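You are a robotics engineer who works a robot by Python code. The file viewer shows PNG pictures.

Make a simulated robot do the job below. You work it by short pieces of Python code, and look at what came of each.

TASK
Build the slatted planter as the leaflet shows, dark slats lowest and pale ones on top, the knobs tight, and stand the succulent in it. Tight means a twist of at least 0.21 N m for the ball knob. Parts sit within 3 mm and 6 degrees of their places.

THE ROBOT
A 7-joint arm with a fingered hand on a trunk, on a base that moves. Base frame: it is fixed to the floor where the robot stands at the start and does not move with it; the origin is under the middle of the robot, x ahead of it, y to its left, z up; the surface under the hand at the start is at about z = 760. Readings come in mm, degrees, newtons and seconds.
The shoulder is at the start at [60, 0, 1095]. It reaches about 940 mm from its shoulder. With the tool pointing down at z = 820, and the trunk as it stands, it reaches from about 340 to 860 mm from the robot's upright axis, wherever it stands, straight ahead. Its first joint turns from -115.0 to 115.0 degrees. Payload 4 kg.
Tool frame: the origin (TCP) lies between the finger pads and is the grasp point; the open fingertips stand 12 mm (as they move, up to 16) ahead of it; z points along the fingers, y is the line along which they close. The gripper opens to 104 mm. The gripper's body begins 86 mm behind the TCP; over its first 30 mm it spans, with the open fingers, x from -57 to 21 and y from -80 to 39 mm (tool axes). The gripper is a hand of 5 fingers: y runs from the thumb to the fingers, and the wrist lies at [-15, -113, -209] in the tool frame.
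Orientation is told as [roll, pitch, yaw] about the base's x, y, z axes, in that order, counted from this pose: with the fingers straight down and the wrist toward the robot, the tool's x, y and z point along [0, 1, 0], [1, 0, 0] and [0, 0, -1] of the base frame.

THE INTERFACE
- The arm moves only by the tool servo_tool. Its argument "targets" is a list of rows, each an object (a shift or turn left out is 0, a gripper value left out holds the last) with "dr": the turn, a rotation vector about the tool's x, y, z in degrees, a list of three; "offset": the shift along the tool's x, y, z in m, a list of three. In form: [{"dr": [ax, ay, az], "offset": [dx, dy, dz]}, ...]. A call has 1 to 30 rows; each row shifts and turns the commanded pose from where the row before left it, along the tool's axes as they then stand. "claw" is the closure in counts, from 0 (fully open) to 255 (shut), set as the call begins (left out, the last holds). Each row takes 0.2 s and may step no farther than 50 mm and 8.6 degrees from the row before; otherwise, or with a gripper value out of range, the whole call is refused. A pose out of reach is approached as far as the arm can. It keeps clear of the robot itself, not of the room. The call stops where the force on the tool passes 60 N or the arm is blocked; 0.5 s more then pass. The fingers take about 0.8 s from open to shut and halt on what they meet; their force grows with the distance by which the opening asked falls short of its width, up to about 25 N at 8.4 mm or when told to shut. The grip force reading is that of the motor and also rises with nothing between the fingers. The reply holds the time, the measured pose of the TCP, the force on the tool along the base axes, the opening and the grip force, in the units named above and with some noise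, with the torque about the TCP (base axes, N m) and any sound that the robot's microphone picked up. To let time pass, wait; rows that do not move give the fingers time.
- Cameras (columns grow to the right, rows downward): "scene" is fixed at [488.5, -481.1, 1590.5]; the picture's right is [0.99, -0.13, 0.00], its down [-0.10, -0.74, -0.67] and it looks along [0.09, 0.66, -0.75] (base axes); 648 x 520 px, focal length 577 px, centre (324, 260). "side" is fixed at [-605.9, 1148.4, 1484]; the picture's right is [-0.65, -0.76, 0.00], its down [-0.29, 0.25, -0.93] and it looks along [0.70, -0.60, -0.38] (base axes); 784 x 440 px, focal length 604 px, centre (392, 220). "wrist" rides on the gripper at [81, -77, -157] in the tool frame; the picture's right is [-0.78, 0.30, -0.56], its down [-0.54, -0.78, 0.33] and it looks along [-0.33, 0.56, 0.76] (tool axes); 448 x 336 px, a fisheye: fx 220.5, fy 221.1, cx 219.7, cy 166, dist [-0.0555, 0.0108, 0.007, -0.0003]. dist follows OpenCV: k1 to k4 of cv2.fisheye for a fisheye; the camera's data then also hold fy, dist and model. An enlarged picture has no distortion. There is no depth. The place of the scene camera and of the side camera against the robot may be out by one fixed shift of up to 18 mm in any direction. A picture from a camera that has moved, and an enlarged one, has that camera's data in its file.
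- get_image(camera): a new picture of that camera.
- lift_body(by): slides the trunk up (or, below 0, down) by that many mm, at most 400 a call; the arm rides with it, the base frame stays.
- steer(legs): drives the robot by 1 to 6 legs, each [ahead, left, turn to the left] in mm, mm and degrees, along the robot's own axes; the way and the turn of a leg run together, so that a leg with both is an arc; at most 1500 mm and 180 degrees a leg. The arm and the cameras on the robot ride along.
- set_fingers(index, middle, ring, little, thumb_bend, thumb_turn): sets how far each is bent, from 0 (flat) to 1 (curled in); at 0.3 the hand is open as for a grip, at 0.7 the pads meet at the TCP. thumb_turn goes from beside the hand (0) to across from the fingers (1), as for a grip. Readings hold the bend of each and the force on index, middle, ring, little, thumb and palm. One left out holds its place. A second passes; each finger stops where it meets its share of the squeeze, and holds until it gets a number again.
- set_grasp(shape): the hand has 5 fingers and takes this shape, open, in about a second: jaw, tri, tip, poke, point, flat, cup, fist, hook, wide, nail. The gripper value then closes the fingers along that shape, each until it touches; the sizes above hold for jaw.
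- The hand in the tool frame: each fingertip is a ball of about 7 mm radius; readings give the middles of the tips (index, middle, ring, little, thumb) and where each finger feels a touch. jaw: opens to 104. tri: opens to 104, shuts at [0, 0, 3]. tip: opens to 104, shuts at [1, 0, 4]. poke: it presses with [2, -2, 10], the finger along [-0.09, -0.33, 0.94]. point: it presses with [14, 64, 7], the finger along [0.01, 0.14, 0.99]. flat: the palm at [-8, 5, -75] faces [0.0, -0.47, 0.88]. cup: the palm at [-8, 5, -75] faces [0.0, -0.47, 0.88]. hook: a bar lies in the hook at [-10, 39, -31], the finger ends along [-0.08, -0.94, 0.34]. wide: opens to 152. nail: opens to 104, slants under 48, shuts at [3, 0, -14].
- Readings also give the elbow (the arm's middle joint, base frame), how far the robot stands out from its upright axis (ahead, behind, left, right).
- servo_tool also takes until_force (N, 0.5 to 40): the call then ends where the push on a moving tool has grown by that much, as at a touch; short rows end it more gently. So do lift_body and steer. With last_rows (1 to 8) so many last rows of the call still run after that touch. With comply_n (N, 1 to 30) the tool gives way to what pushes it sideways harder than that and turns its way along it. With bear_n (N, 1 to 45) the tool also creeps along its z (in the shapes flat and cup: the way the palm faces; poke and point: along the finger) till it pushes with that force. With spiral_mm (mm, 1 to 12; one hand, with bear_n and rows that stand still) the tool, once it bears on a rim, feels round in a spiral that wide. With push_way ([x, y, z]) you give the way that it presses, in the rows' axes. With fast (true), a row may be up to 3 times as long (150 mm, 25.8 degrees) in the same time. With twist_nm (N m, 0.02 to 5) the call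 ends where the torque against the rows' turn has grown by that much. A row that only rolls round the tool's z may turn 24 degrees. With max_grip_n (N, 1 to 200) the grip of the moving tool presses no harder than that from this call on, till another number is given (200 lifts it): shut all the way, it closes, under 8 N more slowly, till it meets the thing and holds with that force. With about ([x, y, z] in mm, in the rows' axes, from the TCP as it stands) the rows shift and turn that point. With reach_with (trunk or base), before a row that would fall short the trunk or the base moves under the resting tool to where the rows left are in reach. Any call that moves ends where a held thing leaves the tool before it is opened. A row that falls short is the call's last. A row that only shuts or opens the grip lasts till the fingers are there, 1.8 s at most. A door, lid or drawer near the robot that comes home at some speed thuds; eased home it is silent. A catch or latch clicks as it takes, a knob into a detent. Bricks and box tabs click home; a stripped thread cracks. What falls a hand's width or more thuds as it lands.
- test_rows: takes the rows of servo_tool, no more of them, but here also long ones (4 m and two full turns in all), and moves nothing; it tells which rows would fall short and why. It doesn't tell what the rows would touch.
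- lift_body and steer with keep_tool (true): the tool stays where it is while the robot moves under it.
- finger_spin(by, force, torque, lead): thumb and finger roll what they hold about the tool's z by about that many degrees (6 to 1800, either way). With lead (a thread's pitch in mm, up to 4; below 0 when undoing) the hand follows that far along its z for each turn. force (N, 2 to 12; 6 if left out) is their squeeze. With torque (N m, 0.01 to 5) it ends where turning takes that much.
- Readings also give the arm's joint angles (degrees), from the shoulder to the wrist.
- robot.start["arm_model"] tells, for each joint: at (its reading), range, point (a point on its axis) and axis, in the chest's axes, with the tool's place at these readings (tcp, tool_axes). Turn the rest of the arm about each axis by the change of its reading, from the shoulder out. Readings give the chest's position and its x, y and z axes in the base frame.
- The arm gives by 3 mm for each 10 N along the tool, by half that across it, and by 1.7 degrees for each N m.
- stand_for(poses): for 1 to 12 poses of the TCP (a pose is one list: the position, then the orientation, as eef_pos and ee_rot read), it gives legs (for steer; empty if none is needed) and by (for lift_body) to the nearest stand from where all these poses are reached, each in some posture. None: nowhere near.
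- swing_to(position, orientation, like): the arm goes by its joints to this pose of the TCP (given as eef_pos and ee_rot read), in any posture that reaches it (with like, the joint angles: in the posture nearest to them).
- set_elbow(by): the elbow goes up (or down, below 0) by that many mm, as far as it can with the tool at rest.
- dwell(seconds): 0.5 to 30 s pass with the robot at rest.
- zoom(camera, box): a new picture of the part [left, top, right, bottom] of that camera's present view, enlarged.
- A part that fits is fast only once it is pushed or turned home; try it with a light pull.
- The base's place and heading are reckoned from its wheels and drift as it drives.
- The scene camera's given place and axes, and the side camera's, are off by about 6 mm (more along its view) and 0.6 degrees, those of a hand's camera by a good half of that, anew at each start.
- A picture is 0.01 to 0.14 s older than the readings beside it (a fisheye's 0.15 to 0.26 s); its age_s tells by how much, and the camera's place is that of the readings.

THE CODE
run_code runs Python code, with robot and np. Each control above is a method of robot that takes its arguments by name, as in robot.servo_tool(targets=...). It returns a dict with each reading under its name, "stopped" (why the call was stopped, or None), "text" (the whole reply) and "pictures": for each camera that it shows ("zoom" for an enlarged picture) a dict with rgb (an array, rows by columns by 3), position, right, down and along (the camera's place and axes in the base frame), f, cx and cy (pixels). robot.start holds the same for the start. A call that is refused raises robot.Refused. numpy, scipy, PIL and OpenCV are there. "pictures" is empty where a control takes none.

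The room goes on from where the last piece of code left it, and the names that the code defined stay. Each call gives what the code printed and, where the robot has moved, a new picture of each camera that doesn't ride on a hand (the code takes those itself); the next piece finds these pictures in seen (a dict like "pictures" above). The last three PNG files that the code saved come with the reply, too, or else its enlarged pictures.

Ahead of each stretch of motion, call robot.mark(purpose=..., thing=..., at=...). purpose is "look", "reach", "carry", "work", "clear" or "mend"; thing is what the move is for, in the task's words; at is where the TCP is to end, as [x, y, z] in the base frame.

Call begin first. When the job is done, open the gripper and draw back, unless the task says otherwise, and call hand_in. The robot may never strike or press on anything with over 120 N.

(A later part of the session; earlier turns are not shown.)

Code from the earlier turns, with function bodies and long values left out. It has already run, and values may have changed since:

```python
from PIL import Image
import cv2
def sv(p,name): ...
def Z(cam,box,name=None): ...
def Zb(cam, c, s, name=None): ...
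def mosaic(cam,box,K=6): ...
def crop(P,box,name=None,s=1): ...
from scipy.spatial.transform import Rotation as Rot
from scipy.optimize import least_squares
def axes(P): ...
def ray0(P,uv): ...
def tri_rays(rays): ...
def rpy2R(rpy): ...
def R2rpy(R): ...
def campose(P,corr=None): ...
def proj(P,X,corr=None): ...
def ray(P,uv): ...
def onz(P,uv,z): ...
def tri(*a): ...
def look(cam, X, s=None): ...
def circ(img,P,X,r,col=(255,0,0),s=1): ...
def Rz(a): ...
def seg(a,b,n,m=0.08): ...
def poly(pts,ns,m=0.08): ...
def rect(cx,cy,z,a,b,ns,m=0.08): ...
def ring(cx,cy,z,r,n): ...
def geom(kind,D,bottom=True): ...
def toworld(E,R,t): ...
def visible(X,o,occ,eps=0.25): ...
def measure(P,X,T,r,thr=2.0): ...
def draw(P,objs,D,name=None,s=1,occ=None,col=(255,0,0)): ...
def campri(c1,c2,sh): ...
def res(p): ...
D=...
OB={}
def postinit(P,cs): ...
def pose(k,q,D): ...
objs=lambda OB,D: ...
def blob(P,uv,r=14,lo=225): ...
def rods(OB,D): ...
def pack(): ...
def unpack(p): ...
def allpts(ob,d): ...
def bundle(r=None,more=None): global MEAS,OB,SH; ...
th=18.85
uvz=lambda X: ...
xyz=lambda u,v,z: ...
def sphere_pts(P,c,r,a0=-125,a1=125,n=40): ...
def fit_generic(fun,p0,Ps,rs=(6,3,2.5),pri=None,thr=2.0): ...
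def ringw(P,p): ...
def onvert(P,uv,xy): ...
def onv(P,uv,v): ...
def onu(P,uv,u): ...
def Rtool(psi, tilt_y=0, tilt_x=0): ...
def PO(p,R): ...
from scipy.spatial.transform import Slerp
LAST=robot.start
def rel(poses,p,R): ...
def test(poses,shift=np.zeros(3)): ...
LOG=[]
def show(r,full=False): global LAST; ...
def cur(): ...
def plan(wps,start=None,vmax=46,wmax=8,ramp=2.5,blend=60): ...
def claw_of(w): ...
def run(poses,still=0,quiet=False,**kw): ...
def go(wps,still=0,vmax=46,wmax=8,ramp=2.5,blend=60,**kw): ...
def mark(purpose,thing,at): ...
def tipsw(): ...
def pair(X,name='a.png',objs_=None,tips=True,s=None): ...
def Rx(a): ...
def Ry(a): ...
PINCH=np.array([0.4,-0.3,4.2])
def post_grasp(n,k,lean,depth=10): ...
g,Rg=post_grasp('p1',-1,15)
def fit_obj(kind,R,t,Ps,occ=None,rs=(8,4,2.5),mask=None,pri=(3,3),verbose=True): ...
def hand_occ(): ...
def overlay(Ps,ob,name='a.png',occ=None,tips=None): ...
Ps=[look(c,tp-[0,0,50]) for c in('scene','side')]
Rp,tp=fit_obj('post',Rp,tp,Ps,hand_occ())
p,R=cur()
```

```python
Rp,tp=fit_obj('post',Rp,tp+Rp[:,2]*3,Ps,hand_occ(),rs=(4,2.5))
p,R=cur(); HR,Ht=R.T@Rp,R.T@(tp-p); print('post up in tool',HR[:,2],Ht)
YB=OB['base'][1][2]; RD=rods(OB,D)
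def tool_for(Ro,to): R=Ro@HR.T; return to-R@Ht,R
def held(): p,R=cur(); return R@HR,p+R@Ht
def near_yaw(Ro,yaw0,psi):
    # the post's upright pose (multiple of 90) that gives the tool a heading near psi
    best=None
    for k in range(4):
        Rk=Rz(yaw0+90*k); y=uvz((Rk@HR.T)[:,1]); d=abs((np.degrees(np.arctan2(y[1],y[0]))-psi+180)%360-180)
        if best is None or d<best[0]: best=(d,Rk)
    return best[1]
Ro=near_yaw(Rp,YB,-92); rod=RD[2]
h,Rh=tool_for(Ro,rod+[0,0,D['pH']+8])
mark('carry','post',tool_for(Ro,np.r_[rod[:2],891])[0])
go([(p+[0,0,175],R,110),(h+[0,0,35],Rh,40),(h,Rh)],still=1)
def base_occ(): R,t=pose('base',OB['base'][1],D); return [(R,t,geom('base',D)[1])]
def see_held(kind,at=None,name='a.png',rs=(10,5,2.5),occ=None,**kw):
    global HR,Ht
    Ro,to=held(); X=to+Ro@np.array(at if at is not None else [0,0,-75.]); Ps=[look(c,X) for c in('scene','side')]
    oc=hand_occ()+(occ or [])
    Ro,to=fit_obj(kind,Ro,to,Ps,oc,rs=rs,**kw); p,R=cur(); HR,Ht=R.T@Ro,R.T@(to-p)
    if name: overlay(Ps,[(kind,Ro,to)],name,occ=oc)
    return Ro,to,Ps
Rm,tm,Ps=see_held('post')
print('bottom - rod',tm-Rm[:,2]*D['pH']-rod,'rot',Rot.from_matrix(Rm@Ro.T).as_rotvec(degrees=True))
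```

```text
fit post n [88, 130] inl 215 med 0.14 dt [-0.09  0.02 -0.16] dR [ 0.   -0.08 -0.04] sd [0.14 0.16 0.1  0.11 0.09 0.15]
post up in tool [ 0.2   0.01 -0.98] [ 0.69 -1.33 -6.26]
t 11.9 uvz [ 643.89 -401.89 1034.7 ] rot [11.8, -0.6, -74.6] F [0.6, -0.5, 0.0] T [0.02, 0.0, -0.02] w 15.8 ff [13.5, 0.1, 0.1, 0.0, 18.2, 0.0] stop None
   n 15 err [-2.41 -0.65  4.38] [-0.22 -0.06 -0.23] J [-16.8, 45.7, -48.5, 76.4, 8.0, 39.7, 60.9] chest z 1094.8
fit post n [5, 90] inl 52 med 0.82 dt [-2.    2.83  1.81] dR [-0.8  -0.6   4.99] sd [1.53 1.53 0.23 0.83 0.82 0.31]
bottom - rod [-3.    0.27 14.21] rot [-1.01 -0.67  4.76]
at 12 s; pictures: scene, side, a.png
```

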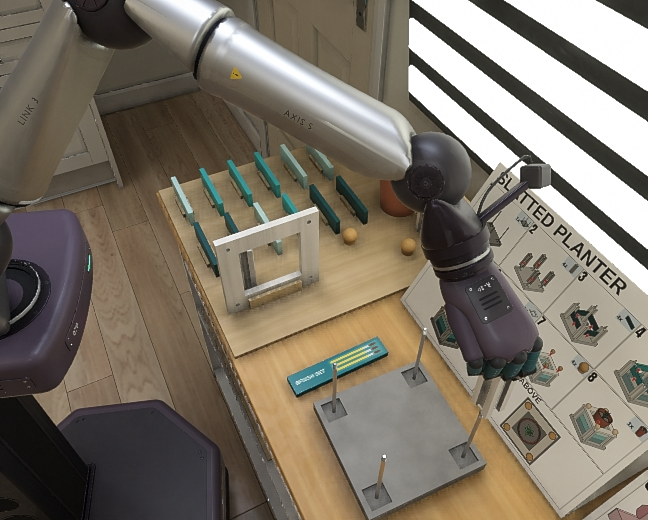

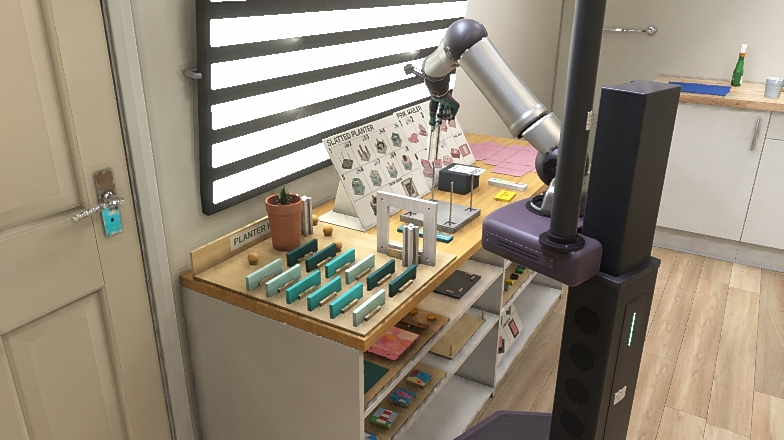

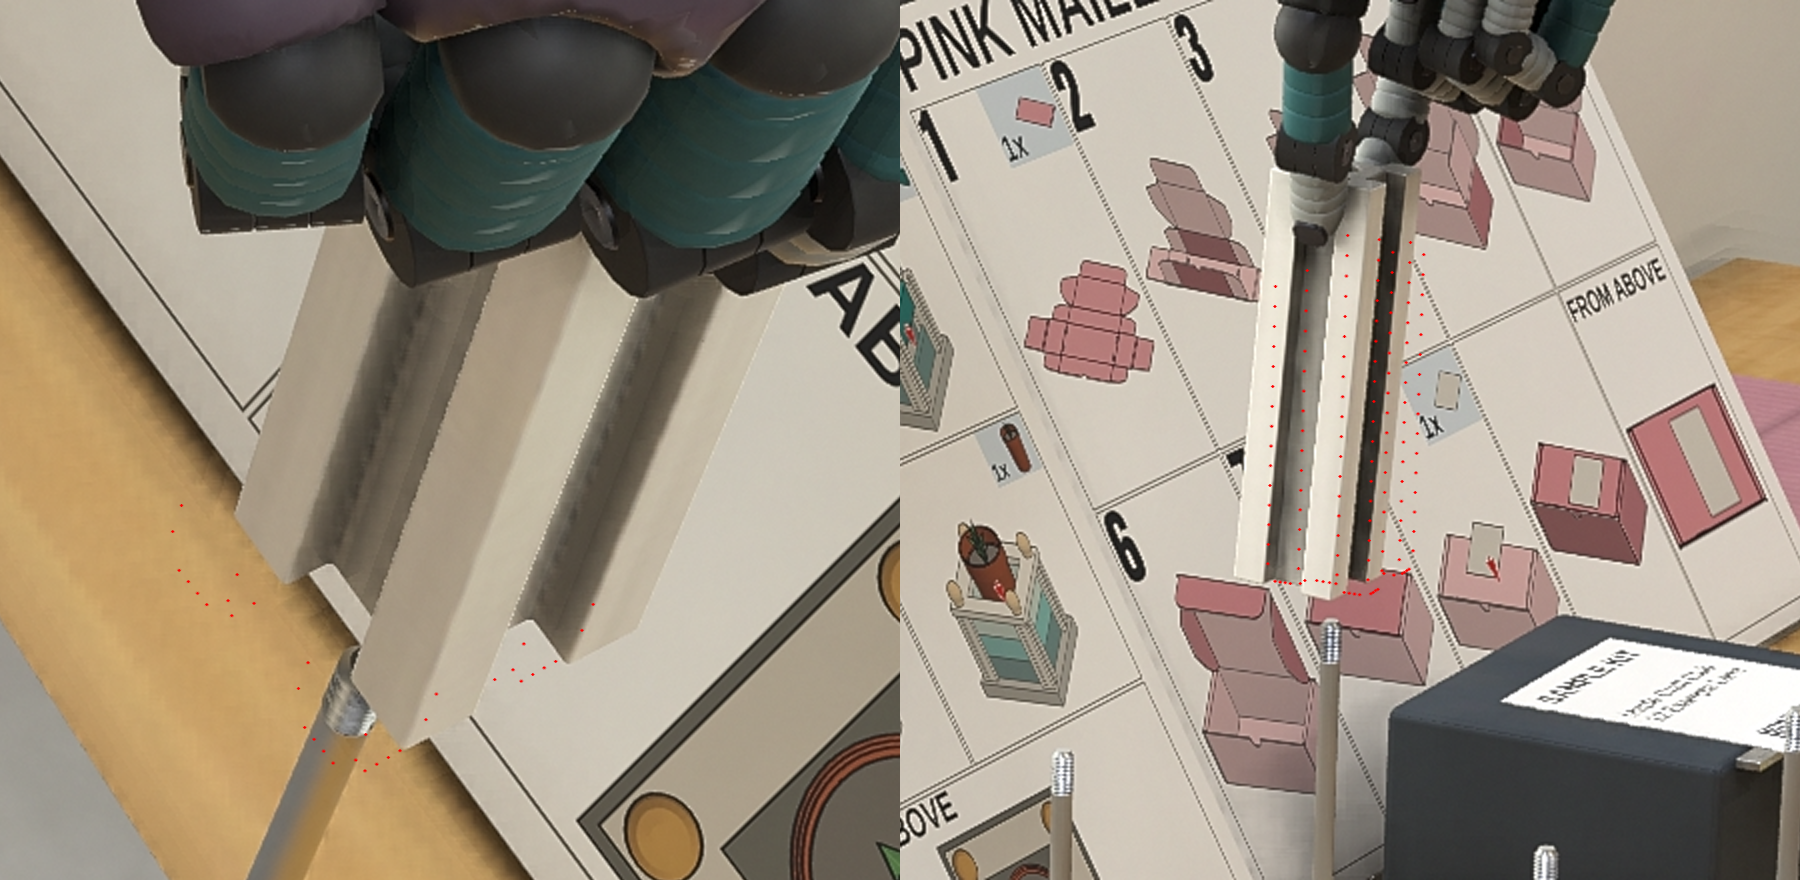

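```python
NB=12
def edge_dt(P,thr=2.2):
    if 'dt' in P: return P['dt']
    g=cv2.GaussianBlur(P['rgb'].astype(np.float32),(0,0),1.1)
    gx=cv2.Sobel(g,cv2.CV_32F,1,0)/8; gy=cv2.Sobel(g,cv2.CV_32F,0,1)/8
    a=(gx*gx).mean(2);b=(gx*gy).mean(2);c=(gy*gy).mean(2)
    ang=0.5*np.arctan2(2*b,a-c); m=np.sqrt(0.5*(a+c+np.sqrt((a-c)**2+4*b*b)))
    yy,xx=np.mgrid[:m.shape[0],:m.shape[1]].astype(np.float32); dx,dy=np.cos(ang),np.sin(ang)
    e=(m>thr)&(m>=cv2.remap(m,xx+dx,yy+dy,cv2.INTER_LINEAR))&(m>=cv2.remap(m,xx-dx,yy-dy,cv2.INTER_LINEAR))
    out=[]
    for k in range(NB):
        d=np.abs((ang-k*np.pi/NB+np.pi/2)%np.pi-np.pi/2)
        out.append(cv2.distanceTransform((~(e&(d<np.radians(15)))).astype(np.uint8),cv2.DIST_L2,3))
    P['dt']=np.array(out); return P['dt']
def search_obj(kind,R,t,Ps,occ,piv,st=2.0,sr=3.0,N=6000,K=12,mask=None):
    E,B=geom(kind,D); X,T=toworld(E,R,t); S=[]
    for P in Ps:
        v=visible(X,campose(P)[0],[(R,t,B)]+occ)
        if mask is not None: v&=mask(E,P)
        uv=proj(P,X); H,W=P['rgb'].shape[:2]; v&=(uv[:,0]>5)&(uv[:,0]<W-5)&(uv[:,1]>5)&(uv[:,1]<H-5)
        d=proj(P,X+T*.5)-uv; k=np.round((np.arctan2(d[:,1],d[:,0])+np.pi/2)/(np.pi/NB)).astype(int)%NB
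        J=np.stack([proj(P,X+e)-uv for e in np.eye(3)]+[proj(P,X+np.cross(np.radians(e),X-piv))-uv for e in np.eye(3)],-1)
        S.append((edge_dt(P),uv[v],k[v],J[v].astype(np.float32)))
    def cost(x,cap):
        c=0
        for dt,uv,k,J in S:
            if len(uv)==0: continue
            q=(uv[None]+np.einsum('nij,mj->mni',J,x.astype(np.float32),optimize=True)).astype(int)
            c=c+np.minimum(dt[k[None],q[...,1].clip(0,dt.shape[1]-1),q[...,0].clip(0,dt.shape[2]-1)],cap).sum(1)/cap
        return c/sum(len(s[1]) for s in S)
    rng=np.random.default_rng(0); sg=np.r_[np.ones(3)*st,np.ones(3)*sr]; x=rng.normal(size=(N,6))*sg
    for it,(cap,f) in enumerate([(14,.45),(10,.3),(7,.2),(5,.12),(4,.07),(3,.04),(3,0)]):
        c=cost(x,cap)+0.002*((x/sg)**2).sum(1); i=np.argsort(c)[:150]; best=x[i]; bc=c[i]
        x=np.vstack([best,np.repeat(best,N//150-1,0)+rng.normal(size=(150*(N//150-1),6))*sg*f])
    dR=Rot.from_rotvec(np.radians(best[0,3:])).as_matrix()
    return dR@R,piv+dR@(t-piv)+best[0,:3],bc[0]
def hand_occ():
    p,R=cur()
    B=np.array([[-56,-50,-130,22,38,-60],[-52,-14,-60,18,42,-24],[-9,-36,-60,9,-12,10],[-9,12,-30,9,36,10],[-55,-150,-250,28,-30,-120]],float)
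    return [(R,p,B)]
def see_held(kind,at=None,name='a.png',occ=None,st=2.0,sr=3.0,mask=None,Ps=None,s=None):
    global HR,Ht
    Ro,to=held(); X=to+Ro@np.array(at if at is not None else [0,0,-75.]); p,R=cur()
    Ps=Ps or [look(c,X,None if s is None else s*(1 if c=='scene' else 784/648)) for c in('scene','side')]
    oc=hand_occ()+(occ or []); R1,t1,c=search_obj(kind,Ro,to,Ps,oc,p,st,sr,mask=mask)
    R1,t1=fit_obj(kind,R1,t1,Ps,oc,rs=(4,2.5,2),mask=mask)
    print('cost',round(float(c),2),'moved in hand: t',R.T@(t1-to),'r',R.T@Rot.from_matrix(R1@Ro.T).as_rotvec(degrees=True))
    HR,Ht=R.T@R1,R.T@(t1-p)
    if name: overlay(Ps,[(kind,R1,t1)],name,occ=oc)
    return R1,t1,Ps
p,R=cur(); HR=Rh.T@Ro; Ht=np.array([0.69,-1.33,-6.26])
Rm,tm,Ps=see_held('post')
print('bottom - rod',tm-Rm[:,2]*D['pH']-rod,'rot',Rot.from_matrix(Rm@Ro.T).as_rotvec(degrees=True),LAST['fingertips'],LAST['grasp_force'],(tipsw()[[0,4]]-tm)@Rm)
```

```text
fit post n [62, 175] inl 232 med 0.23 dt [ 0.06 -0.03 -0.32] dR [-0.07  0.02 -0.07] sd [0.17 0.19 0.08 0.12 0.1  0.14]
cost 0.22 moved in hand: t [ 2.11 -0.8   1.03] r [ 1.18  3.5  -1.7 ]
bottom - rod [ 5.85  3.78 12.01] rot [ 1.49 -3.21  1.71] [[0.8, 11.7, 2.9], [-7.2, -2.6, -58.8], [-25.5, -3.6, -66.5], [-37.2, -6.3, -70.3], [0.0, -14.7, 3.3]] 13.7 [[ -1.48 -13.95  -8.03]
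 [ -0.94  12.44  -9.11]]
at 12 s; pictures: a.png
```

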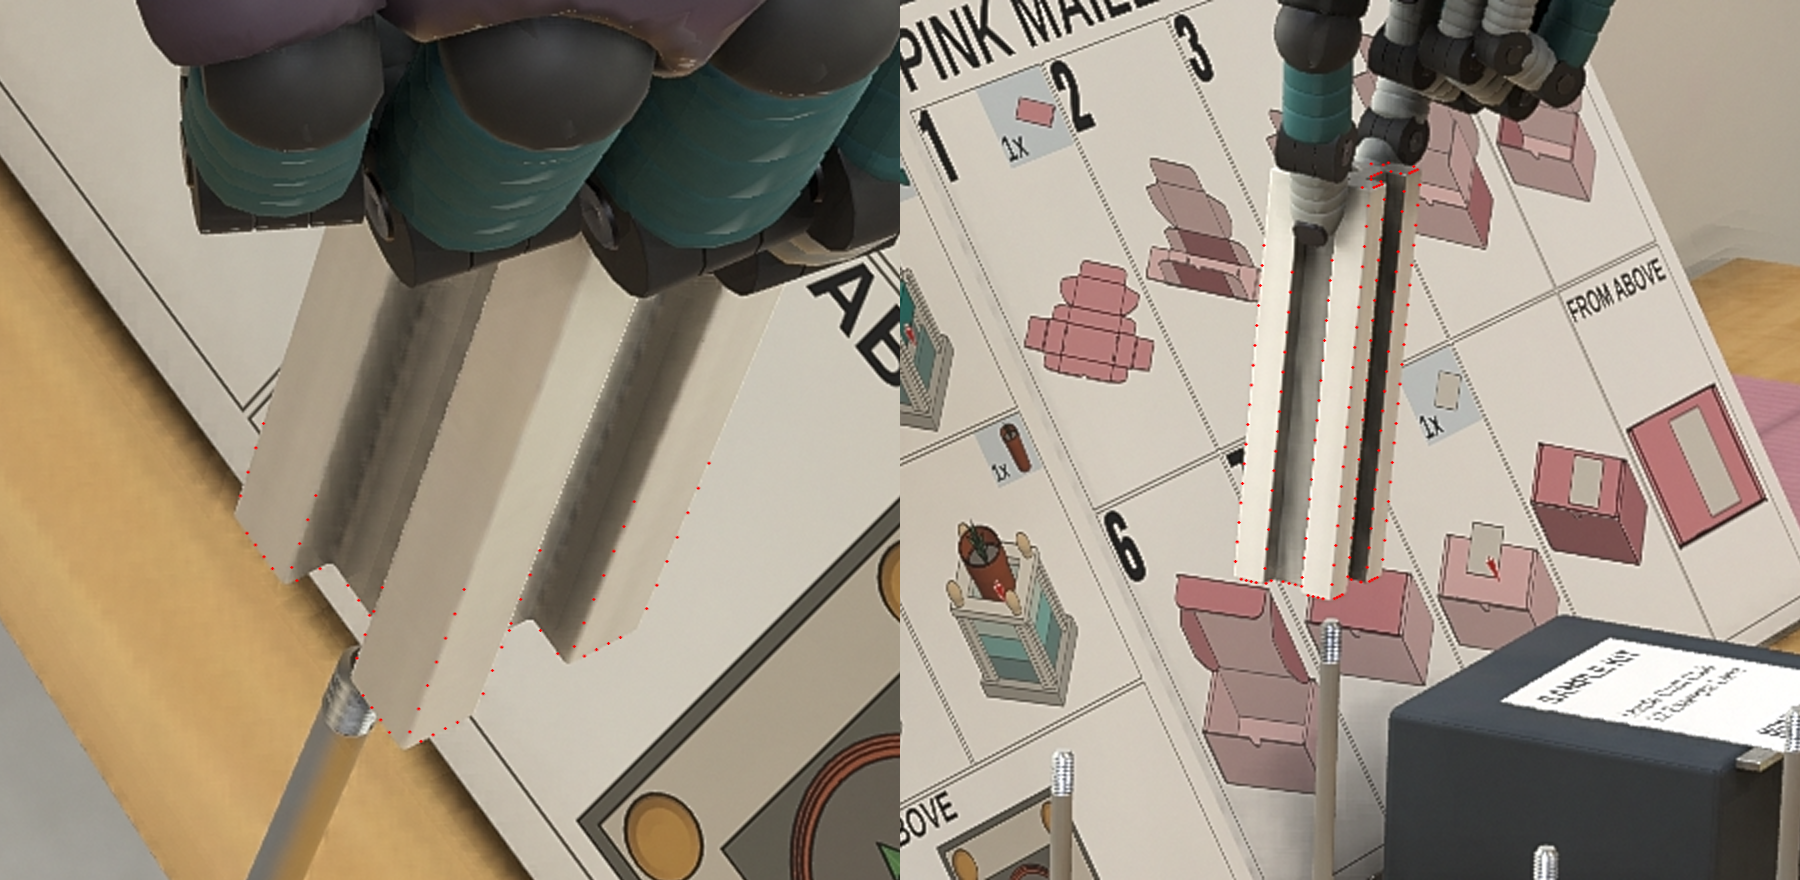

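```python
h,Rh=tool_for(Ro,rod+[0,0,D['pH']+3.5])
go([(h,Rh)],still=1,vmax=8,wmax=2)
Rm,tm,Ps=see_held('post',st=1,sr=1.5)
print('bottom - rod',tm-Rm[:,2]*D['pH']-rod,'rot',Rot.from_matrix(Rm@Ro.T).as_rotvec(degrees=True),LAST['fingertips'],LAST['grasp_force'],(tipsw()[[0,4]]-tm)@Rm)
```

```text
t 13.3 uvz [ 643.11 -404.79 1024.8 ] rot [8.3, -1.0, -76.0] F [-1.2, 0.6, -0.3] T [0.03, 0.01, 0.01] w 15.8 ff [13.6, 0.0, 0.0, 0.0, 18.6, 0.0] stop None
   n 5 err [ 0.17 -2.14 -1.75] [0.22 0.08 0.25] J [-16.7, 48.6, -49.3, 73.4, 7.0, 43.6, 62.2] chest z 1094.8
fit post n [73, 173] inl 247 med 0.21 dt [-0.04 -0.08 -0.12] dR [ 0.07 -0.04 -0.12] sd [0.13 0.14 0.07 0.09 0.08 0.14]
cost 0.14 moved in hand: t [ 0.22 -0.41 -0.57] r [-0.01  0.36  0.66]
bottom - rod [ 0.73 -0.94  2.35] rot [ 0.39 -0.27 -0.4 ] [[0.8, 11.7, 2.9], [-7.2, -2.6, -58.8], [-25.5, -3.6, -66.5], [-37.2, -6.3, -70.3], [1.8, -14.8, 3.6]] 13.5 [[ -1.53 -14.39  -8.59]
 [  0.53  12.03  -9.75]]
at 13 s; pictures: scene, side, a.png
```

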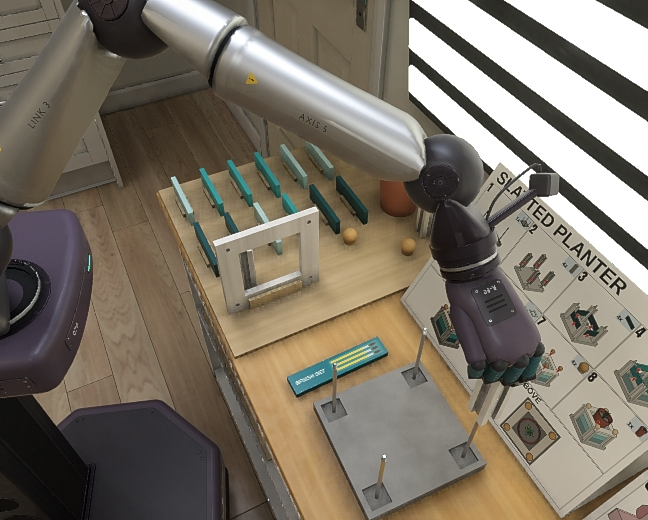

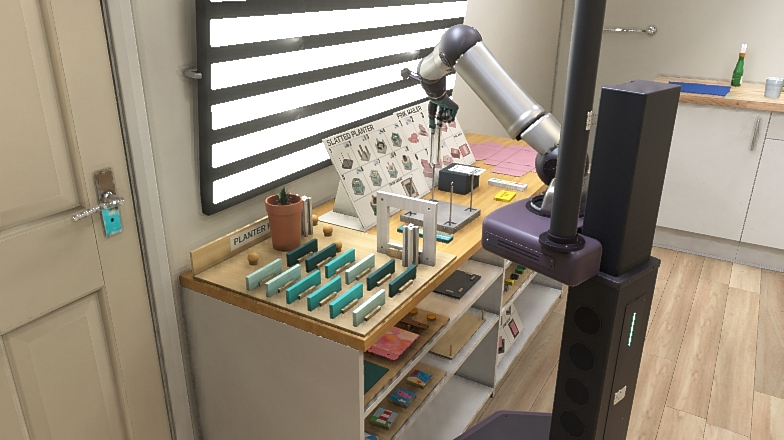

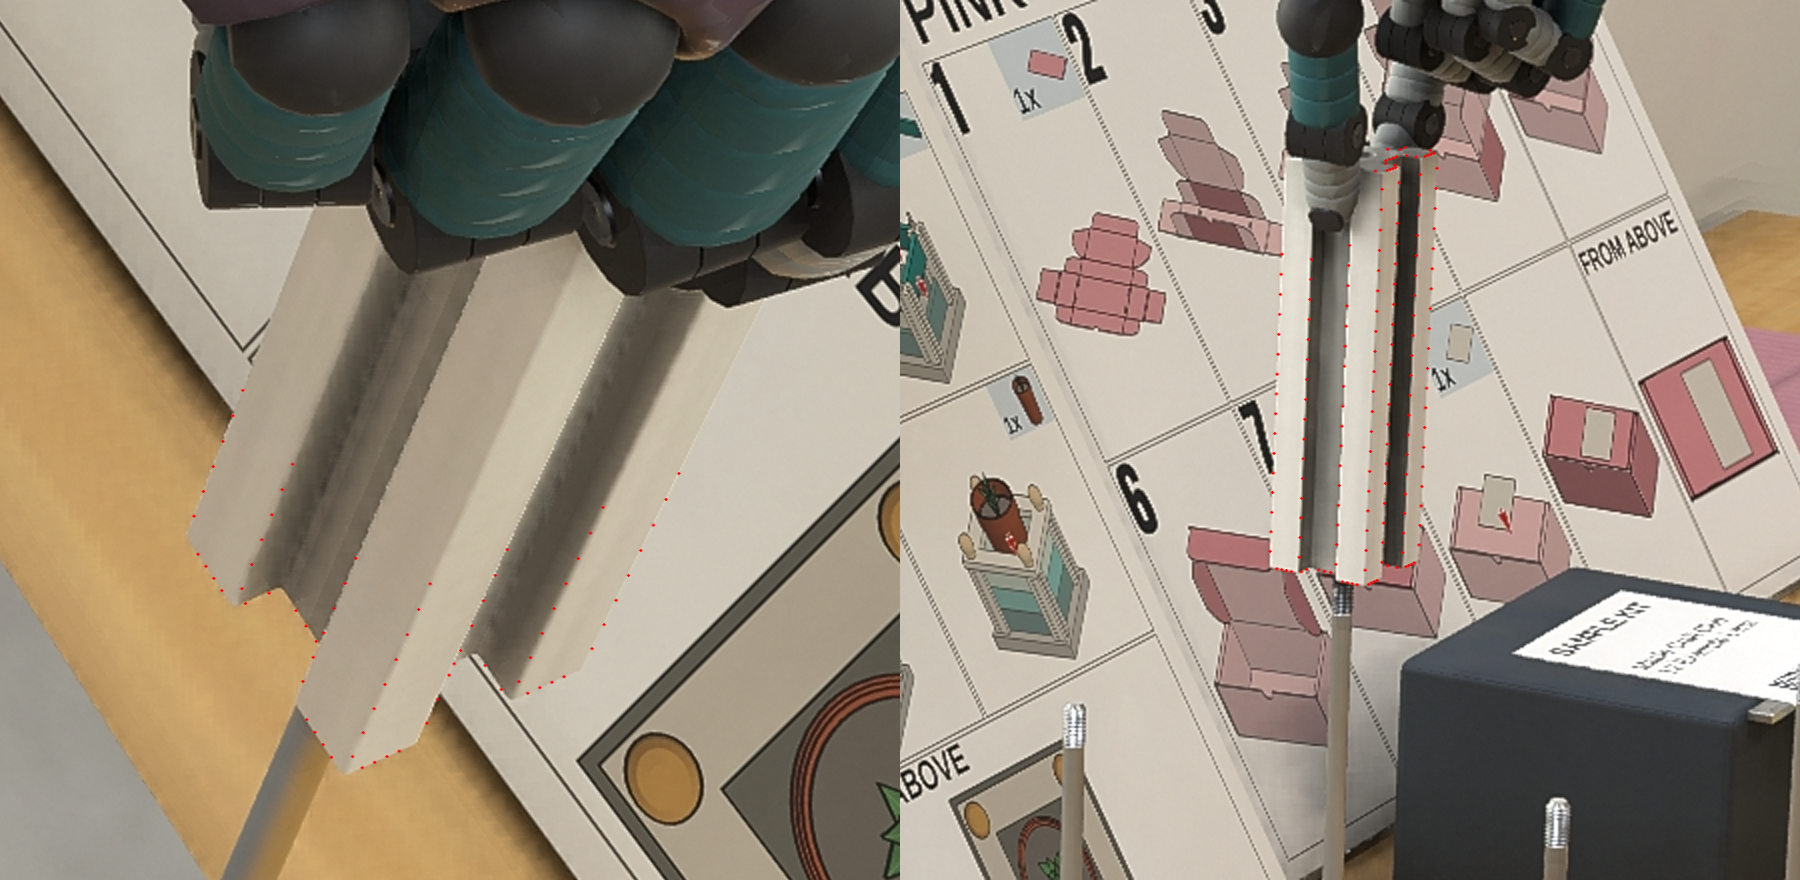

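```python
CL=[]
def run(poses,still=0,quiet=False,**kw):
    p,R=cur(); rows=rel(poses,p,R)+[{'offset':[0,0,0],'dr':[0,0,0]}]*still
    while rows:
        r=robot.servo_tool(targets=rows[:30],**kw); CL.append((len(LOG),rows[:30],dict(kw))); rows=rows[30:]; kw.pop('claw',None)
        show(r)
        if r['stopped']: break
    if poses and not quiet:
        p,R=cur(); print('   n',len(poses),'err',p-poses[-1][0],Rot.from_matrix(R@poses[-1][1].T).as_rotvec(degrees=True),'J',r['joint angles'],'chest z',r['chest position'][2])
    return r
p,R=cur(); d=-(tm-Rm[:,2]*D['pH']-rod); d[2]=0
r=run([(p+d+[0,0,-z],R) for z in(0.3,1.5,3.5,6,10,15)],until_force=3)
Rm,tm,Ps=see_held('post',st=1,sr=1.5)
print('bottom - rod',tm-Rm[:,2]*D['pH']-rod,'rot',Rot.from_matrix(Rm@Ro.T).as_rotvec(degrees=True),LAST['fingertips'],LAST['grasp_force'],(tipsw()[[0,4]]-tm)@Rm)
```

```text
t 15.1 uvz [ 644.17 -402.62 1010.1 ] rot [8.2, -1.0, -76.0] F [0.0, 0.8, -0.7] T [-0.02, 0.0, 0.02] w 15.8 ff [13.6, 0.0, 0.1, 0.0, 18.5, 0.1] stop None
   n 6 err [1.03 1.46 0.3 ] [-0.02  0.1  -0.  ] J [-16.9, 49.6, -49.0, 74.6, 7.2, 41.8, 62.8] chest z 1094.8
fit post n [70, 176] inl 240 med 0.26 dt [-0.02 -0.32  0.02] dR [0.16 0.03 0.15] sd [0.14 0.15 0.08 0.09 0.08 0.14]
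cost 0.19 moved in hand: t [-1.9   0.74  0.03] r [0.04 0.04 0.09]
bottom - rod [ -0.74   0.34 -12.64] rot [ 0.42 -0.19 -0.48] [[0.8, 11.7, 2.9], [-7.2, -2.6, -58.8], [-25.5, -3.6, -66.5], [-37.2, -6.3, -70.3], [1.8, -14.8, 3.6]] 13.9 [[  0.39 -13.72  -8.3 ]
 [  2.41  12.7   -9.49]]
at 15 s; pictures: scene, side, a.png
```

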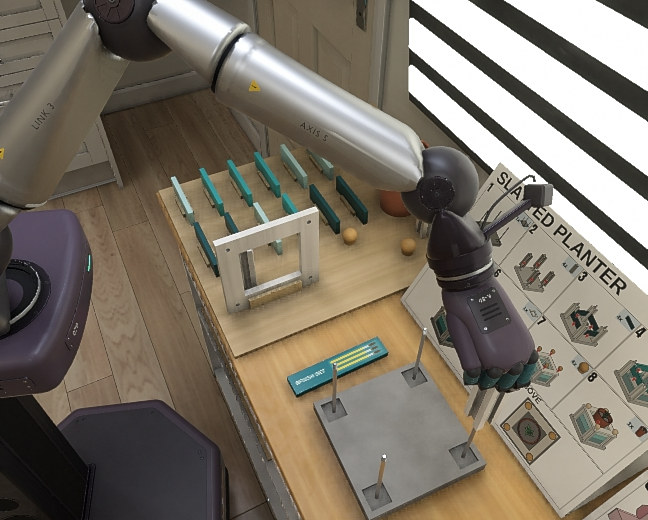

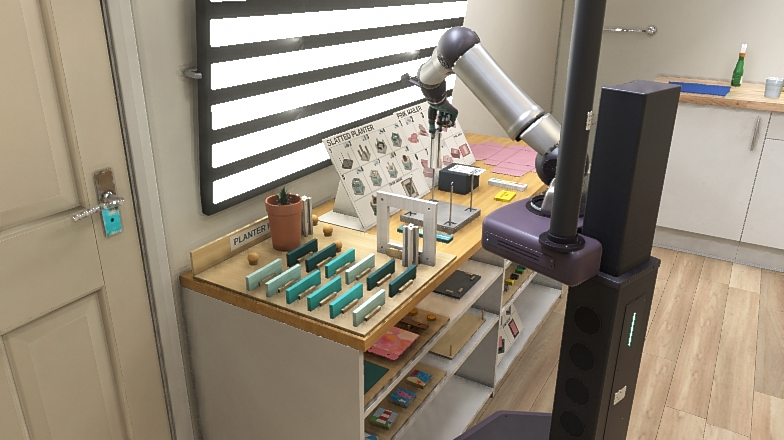

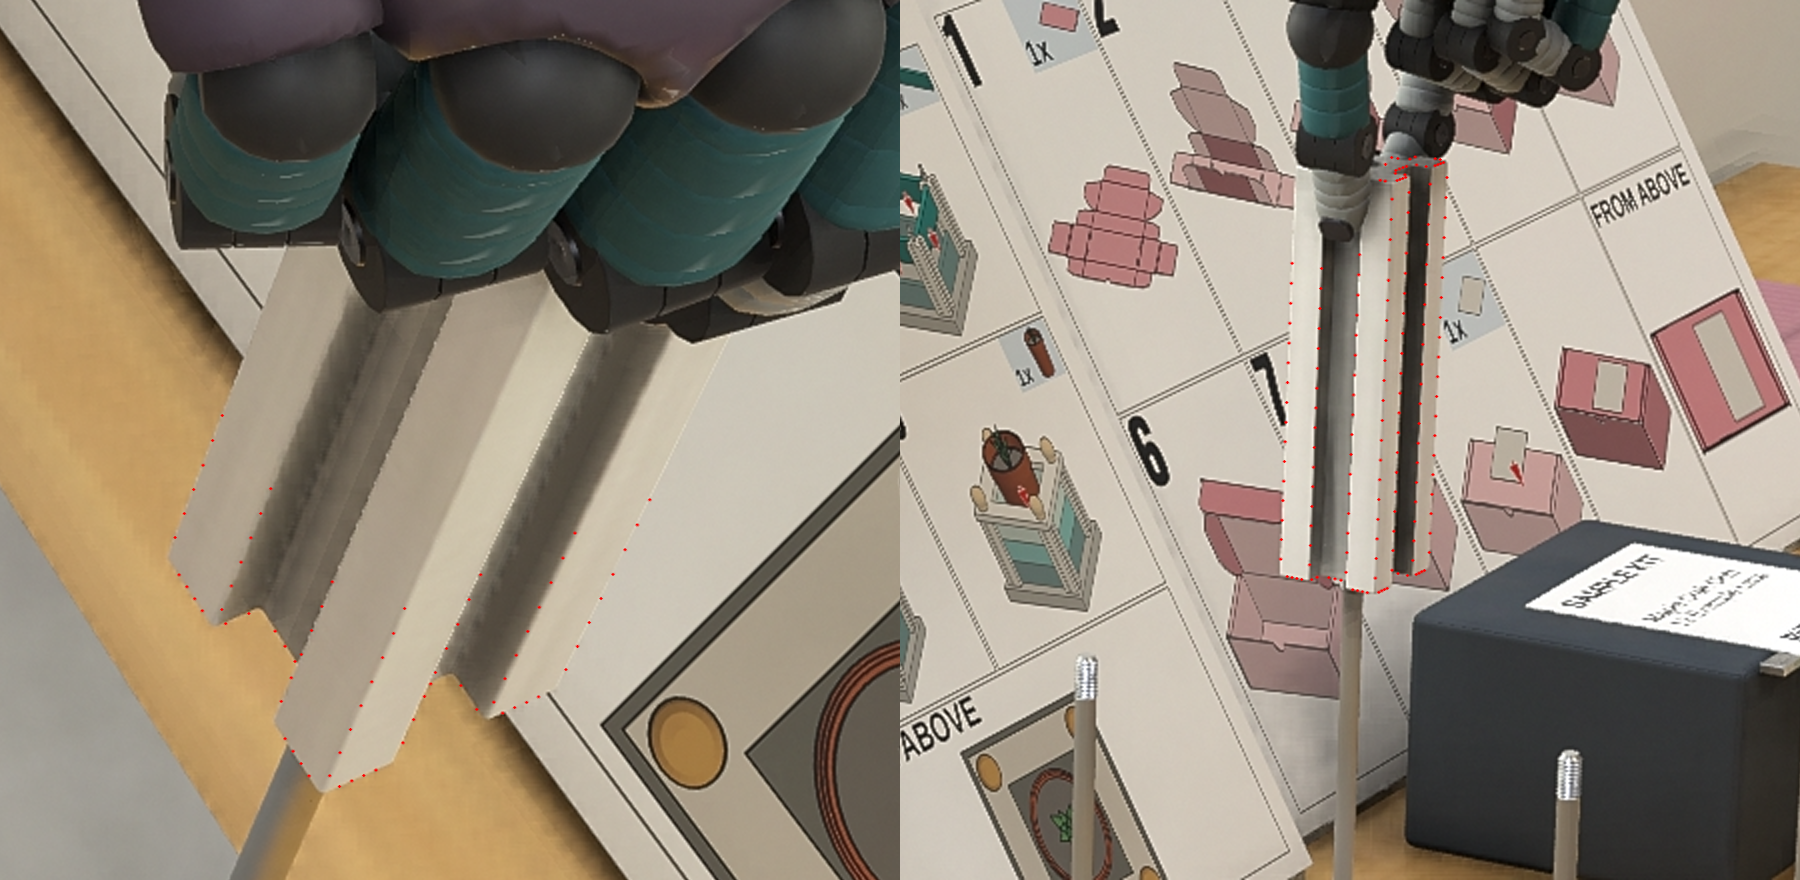

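```python
def skew(v): return np.array([[0,-v[2],v[1]],[v[2],0,-v[0]],[-v[1],v[0],0]])
def raw(): return np.array(LAST['eef_pos'],float),rpy2R(LAST['ee_rot'])
SM=np.diag([1.,1.,1.]+[np.radians(.15)]*3)**2
KF={}
def kf_reset(): p,R=raw(); KF.update(p=p,R=R,C=SM.copy())
def kf_step(rows,stopped):
    p,R,C=KF['p'].copy(),KF['R'].copy(),KF['C']; p_0=p.copy(); ang=0
    for w in rows:
        p=p+R@np.array(w['offset'])*1000; R=R@Rot.from_rotvec(w['dr'],degrees=True).as_matrix(); ang+=np.linalg.norm(w['dr'])
    F=np.eye(6); F[:3,3:]=-skew(p-p_0); d=np.linalg.norm(p-p_0)
    C=F@C@F.T+np.diag([.08+.0012*d+.003*ang]*3+[np.radians(.005+.0001*d+.0005*ang)]*3)**2
    pm,Rm=raw(); y=np.r_[pm-p,Rot.from_matrix(Rm@R.T).as_rotvec()]
    if stopped:
        dd=(p-p_0)/max(d,1e-6); C=C.copy(); C[:3,:3]+=np.outer(dd,dd)*(d+5)**2+np.eye(3)*.6**2; C[3:,3:]+=np.eye(3)*np.radians(.1+ang)**2
    S=C+SM
    if y@np.linalg.solve(S,y)>35: print('   KF reset; innovation',y[:3],np.degrees(y[3:])); return kf_reset()
    if d<1e-6 and ang<1e-6: KF.update(C=C); return
    K=C@np.linalg.inv(S); x=K@y
    KF.update(p=p+x[:3],R=Rot.from_rotvec(x[3:]).as_matrix()@R,C=(np.eye(6)-K)@C,y=y)
def cur(): return KF['p'].copy(),KF['R'].copy()
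def run(poses,still=0,quiet=False,**kw):
    p,R=cur(); rows=rel(poses,p,R)+[{'offset':[0,0,0],'dr':[0,0,0]}]*still
    while rows:
        r=robot.servo_tool(targets=rows[:30],**kw); CL.append((len(LOG),rows[:30],dict(kw))); show(r); kf_step(rows[:30],r['stopped']); rows=rows[30:]; kw.pop('claw',None)
        if r['stopped']: break
    if poses and not quiet:
        p,R=cur(); print('   n',len(poses),'err',p-poses[-1][0],Rot.from_matrix(R@poses[-1][1].T).as_rotvec(degrees=True),'raw',raw()[0]-poses[-1][0],'J',r['joint angles'],'chest z',r['chest position'][2])
    return r
kf_reset()
h,Rh=tool_for(Ro,np.r_[rod[:2],784+4+D['pH']])
go([(h,Rh)],vmax=22)
print(LAST['wrist_force'])
p,R=cur()
r=run([(p+[0,0,-z],R) for z in(3,6,8,10,12,14)],until_force=4)
Rm,tm,Ps=see_held('post',at=[0,0,-80],st=1,sr=1.5,occ=base_occ())
print('bottom',tm-Rm[:,2]*D['pH']-np.r_[rod[:2],0],'top',tm,'rot',Rot.from_matrix(Rm@Ro.T).as_rotvec(degrees=True),LAST['fingertips'])
```

```text
t 17.1 uvz [ 643.72 -403.63  894.2 ] rot [8.0, -1.6, -75.9] F [0.0, -0.6, -0.6] T [0.0, 0.02, 0.01] w 15.7 ff [14.0, 0.0, 0.1, 0.1, 19.4, 0.1] stop None
   n 8 err [-0.57 -0.91 -0.54] [-0.12 -0.06 -0.19] raw [-1.23 -1.55 -1.06] J [-16.2, 60.5, -46.2, 77.7, 9.7, 30.4, 67.6] chest z 1094.8
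[0.0, -0.6, -0.6]
t 19.0 uvz [ 643.81 -403.03  886.9 ] rot [7.9, -1.6, -75.9] F [0.1, 0.1, 0.9] T [0.0, 0.0, 0.02] w 15.9 ff [14.7, 0.1, 0.0, 0.1, 20.7, 0.0] stop stopped in row 6: the force on the tool changed by as much as was asked; the commanded pose now lies on the row's line, as far along as the tool got
   n 6 err [-0.36 -0.04  6.17] [-0.05  0.01 -0.09] raw [-0.76 -0.04  6.18] J [-16.0, 61.4, -45.9, 77.6, 9.9, 29.7, 67.8] chest z 1094.7
fit post n [23, 147] inl 172 med 0.18 dt [ 0.48 -0.49 -0.25] dR [0.27 0.26 0.03] sd [0.34 0.34 0.21 0.21 0.2  0.19]
cost 0.22 moved in hand: t [1.67 0.02 0.61] r [ 0.19 -0.36  1.7 ]
bottom [  0.06  -0.22 779.25] top [ 741.42 -171.03  892.32] rot [ 0.15  0.36 -1.95] [[0.8, 11.7, 2.9], [-7.2, -2.6, -58.8], [-25.5, -3.6, -66.5], [-37.2, -6.3, -70.3], [1.2, -15.6, 2.9]]
at 19 s; pictures: scene, side, a.png
```

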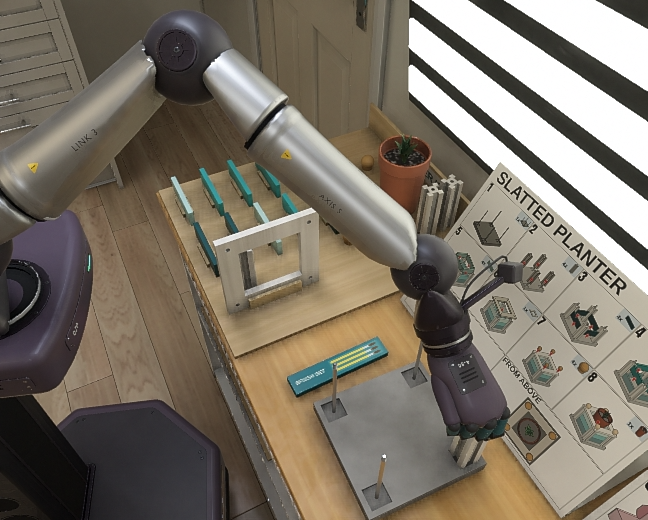

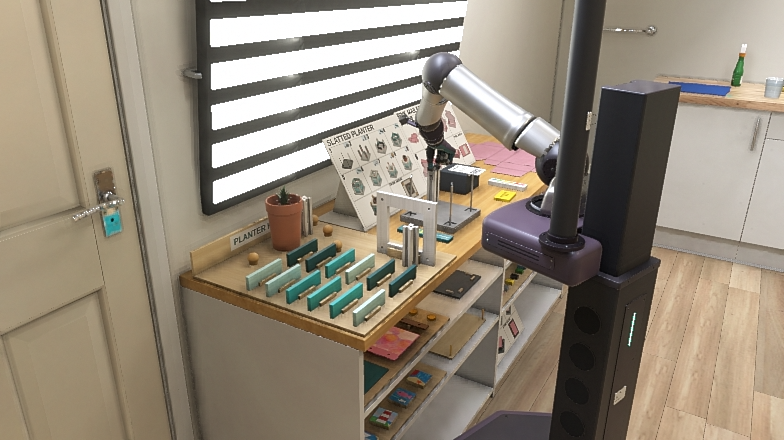

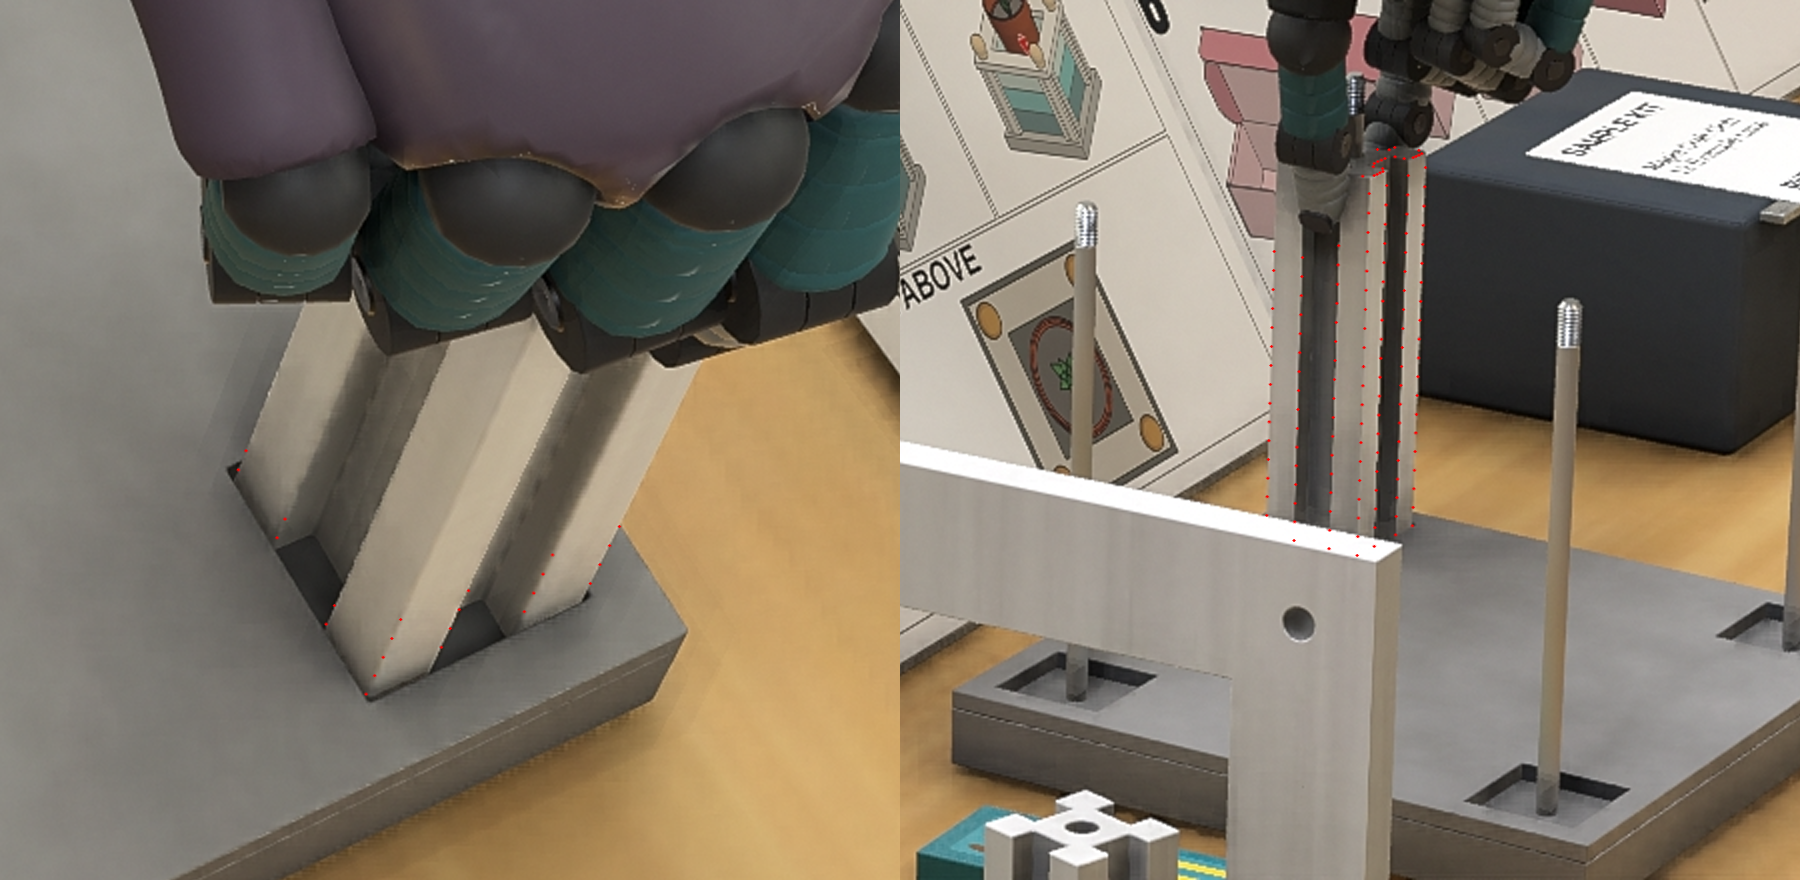

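```python
p,R=cur(); dR=Rz(2.0); c=np.r_[rod[:2],p[2]]
run([(c+dR@(p-c)+[0,0,.3],dR@R)])
g3,Rg3=post_grasp('p3',-1,20)
a=look('scene',xyz(946,264,1050),160); b=look('side',xyz(946,264,1050),200)
im=np.zeros((520,648+784,3),np.uint8); im[:,:648]=a['rgb']; im[:440,648:]=b['rgb']; Image.fromarray(im).save('a.png'); PA,PB_=a,b
```

```text
t 19.9 uvz [ 643.6  -402.74  887.4 ] rot [8.2, -1.7, -73.6] F [0.2, -0.1, -0.8] T [-0.02, 0.02, -0.03] w 15.8 ff [14.8, 0.0, 0.1, 0.0, 20.6, 0.1] stop None
   n 1 err [-0.24  0.07  0.11] [-0.02 -0.1   0.07] raw [-0.8   0.22  0.22] J [-15.5, 60.4, -44.8, 78.9, 9.6, 27.1, 65.7] chest z 1094.8
at 20 s; pictures: scene, side, a.png
```

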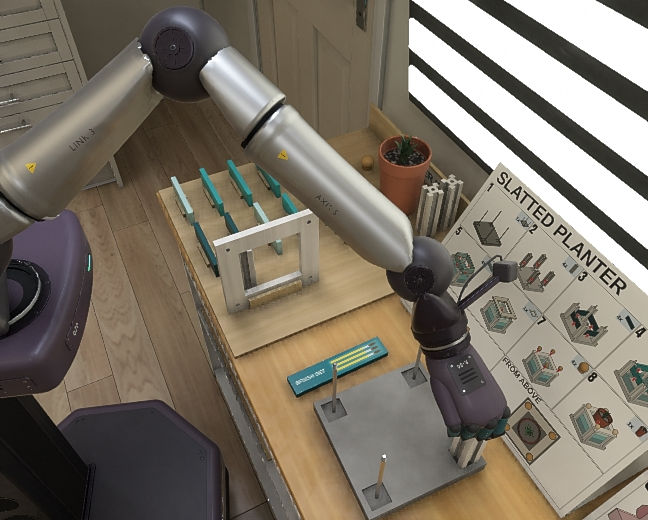

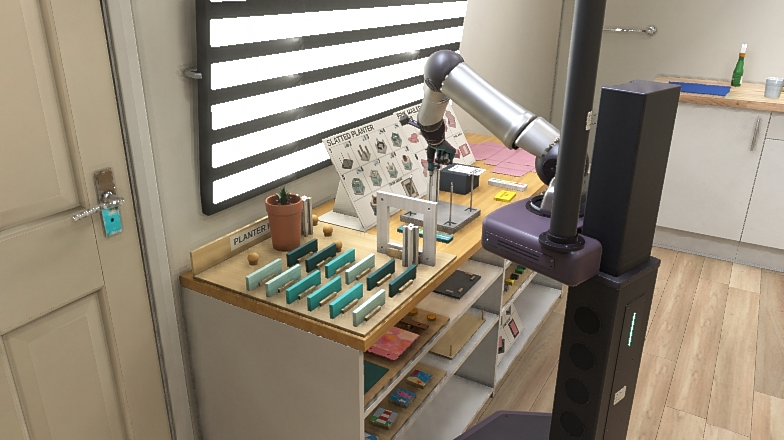

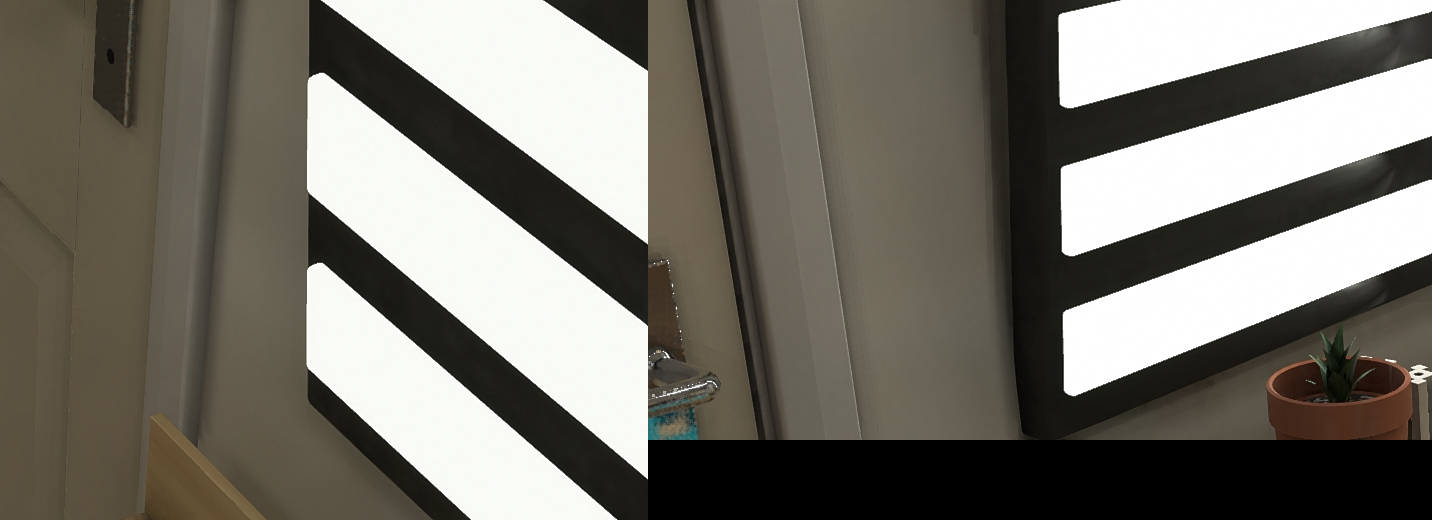

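```python
for a,b in[((307,366),(416,394)),((307,78),(413,167))]:
    X,e=tri((PA,a),(PB_,b)); print('panel',uvz(X),e[0])
p,R=cur()
mark('clear','post',p+[0,0,80])
run([],still=1,claw=claw_of(40))
mark('reach','post',g3)
wp=[(p+[0,0,85],R,45),(xyz(720,-90,1005),Rtool(-86)@Ry(15),100),(g3+xyz(-15,-10,90),Rg3,50),(g3+[0,0,32],Rg3)]
print(test([w[:2] for w in wp]+[(g3,Rg3)]))
go(wp)
Ps=pair(g3+[0,0,20],objs_=objs({'p3':OB['p3']},D))
```

```text
panel [948.76 257.04 924.94] 2.0299108125534344
panel [ 928.63  257.11 1082.26] 2.424435678598063
t 21.5 uvz [ 644.26 -402.97  886.9 ] rot [8.1, -1.7, -73.7] F [-0.1, 0.1, 0.3] T [-0.01, 0.01, 0.02] w 42.3 ff [0.0, 0.0, 0.1, 0.0, 0.0, 0.1] stop None
every row is in reach
fingertips at the last pose, as now bent (base frame): [[855.0, 277.0, 874.0], [817.0, 293.0, 917.0], [799.0, 289.0, 920.0], [787.0, 284.0, 922.0], [829.0, 326.0, 872.0]]
t 25.5 uvz [892.47  10.83 909.6 ] rot [19.9, -2.3, -62.6] F [0.0, 0.1, 0.0] T [0.03, 0.0, 0.01] w 42.2 ff [0.0, 0.0, 0.1, 0.0, 0.0, 0.0] stop None
   n 17 err [ 0.04 -0.92  0.14] [0.   0.04 0.04] raw [ 0.23 -2.06  0.28] J [-44.0, 78.0, -50.7, 36.2, 8.8, 58.1, 101.5] chest z 1095.5
at 25 s; pictures: scene, side, a.png
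```

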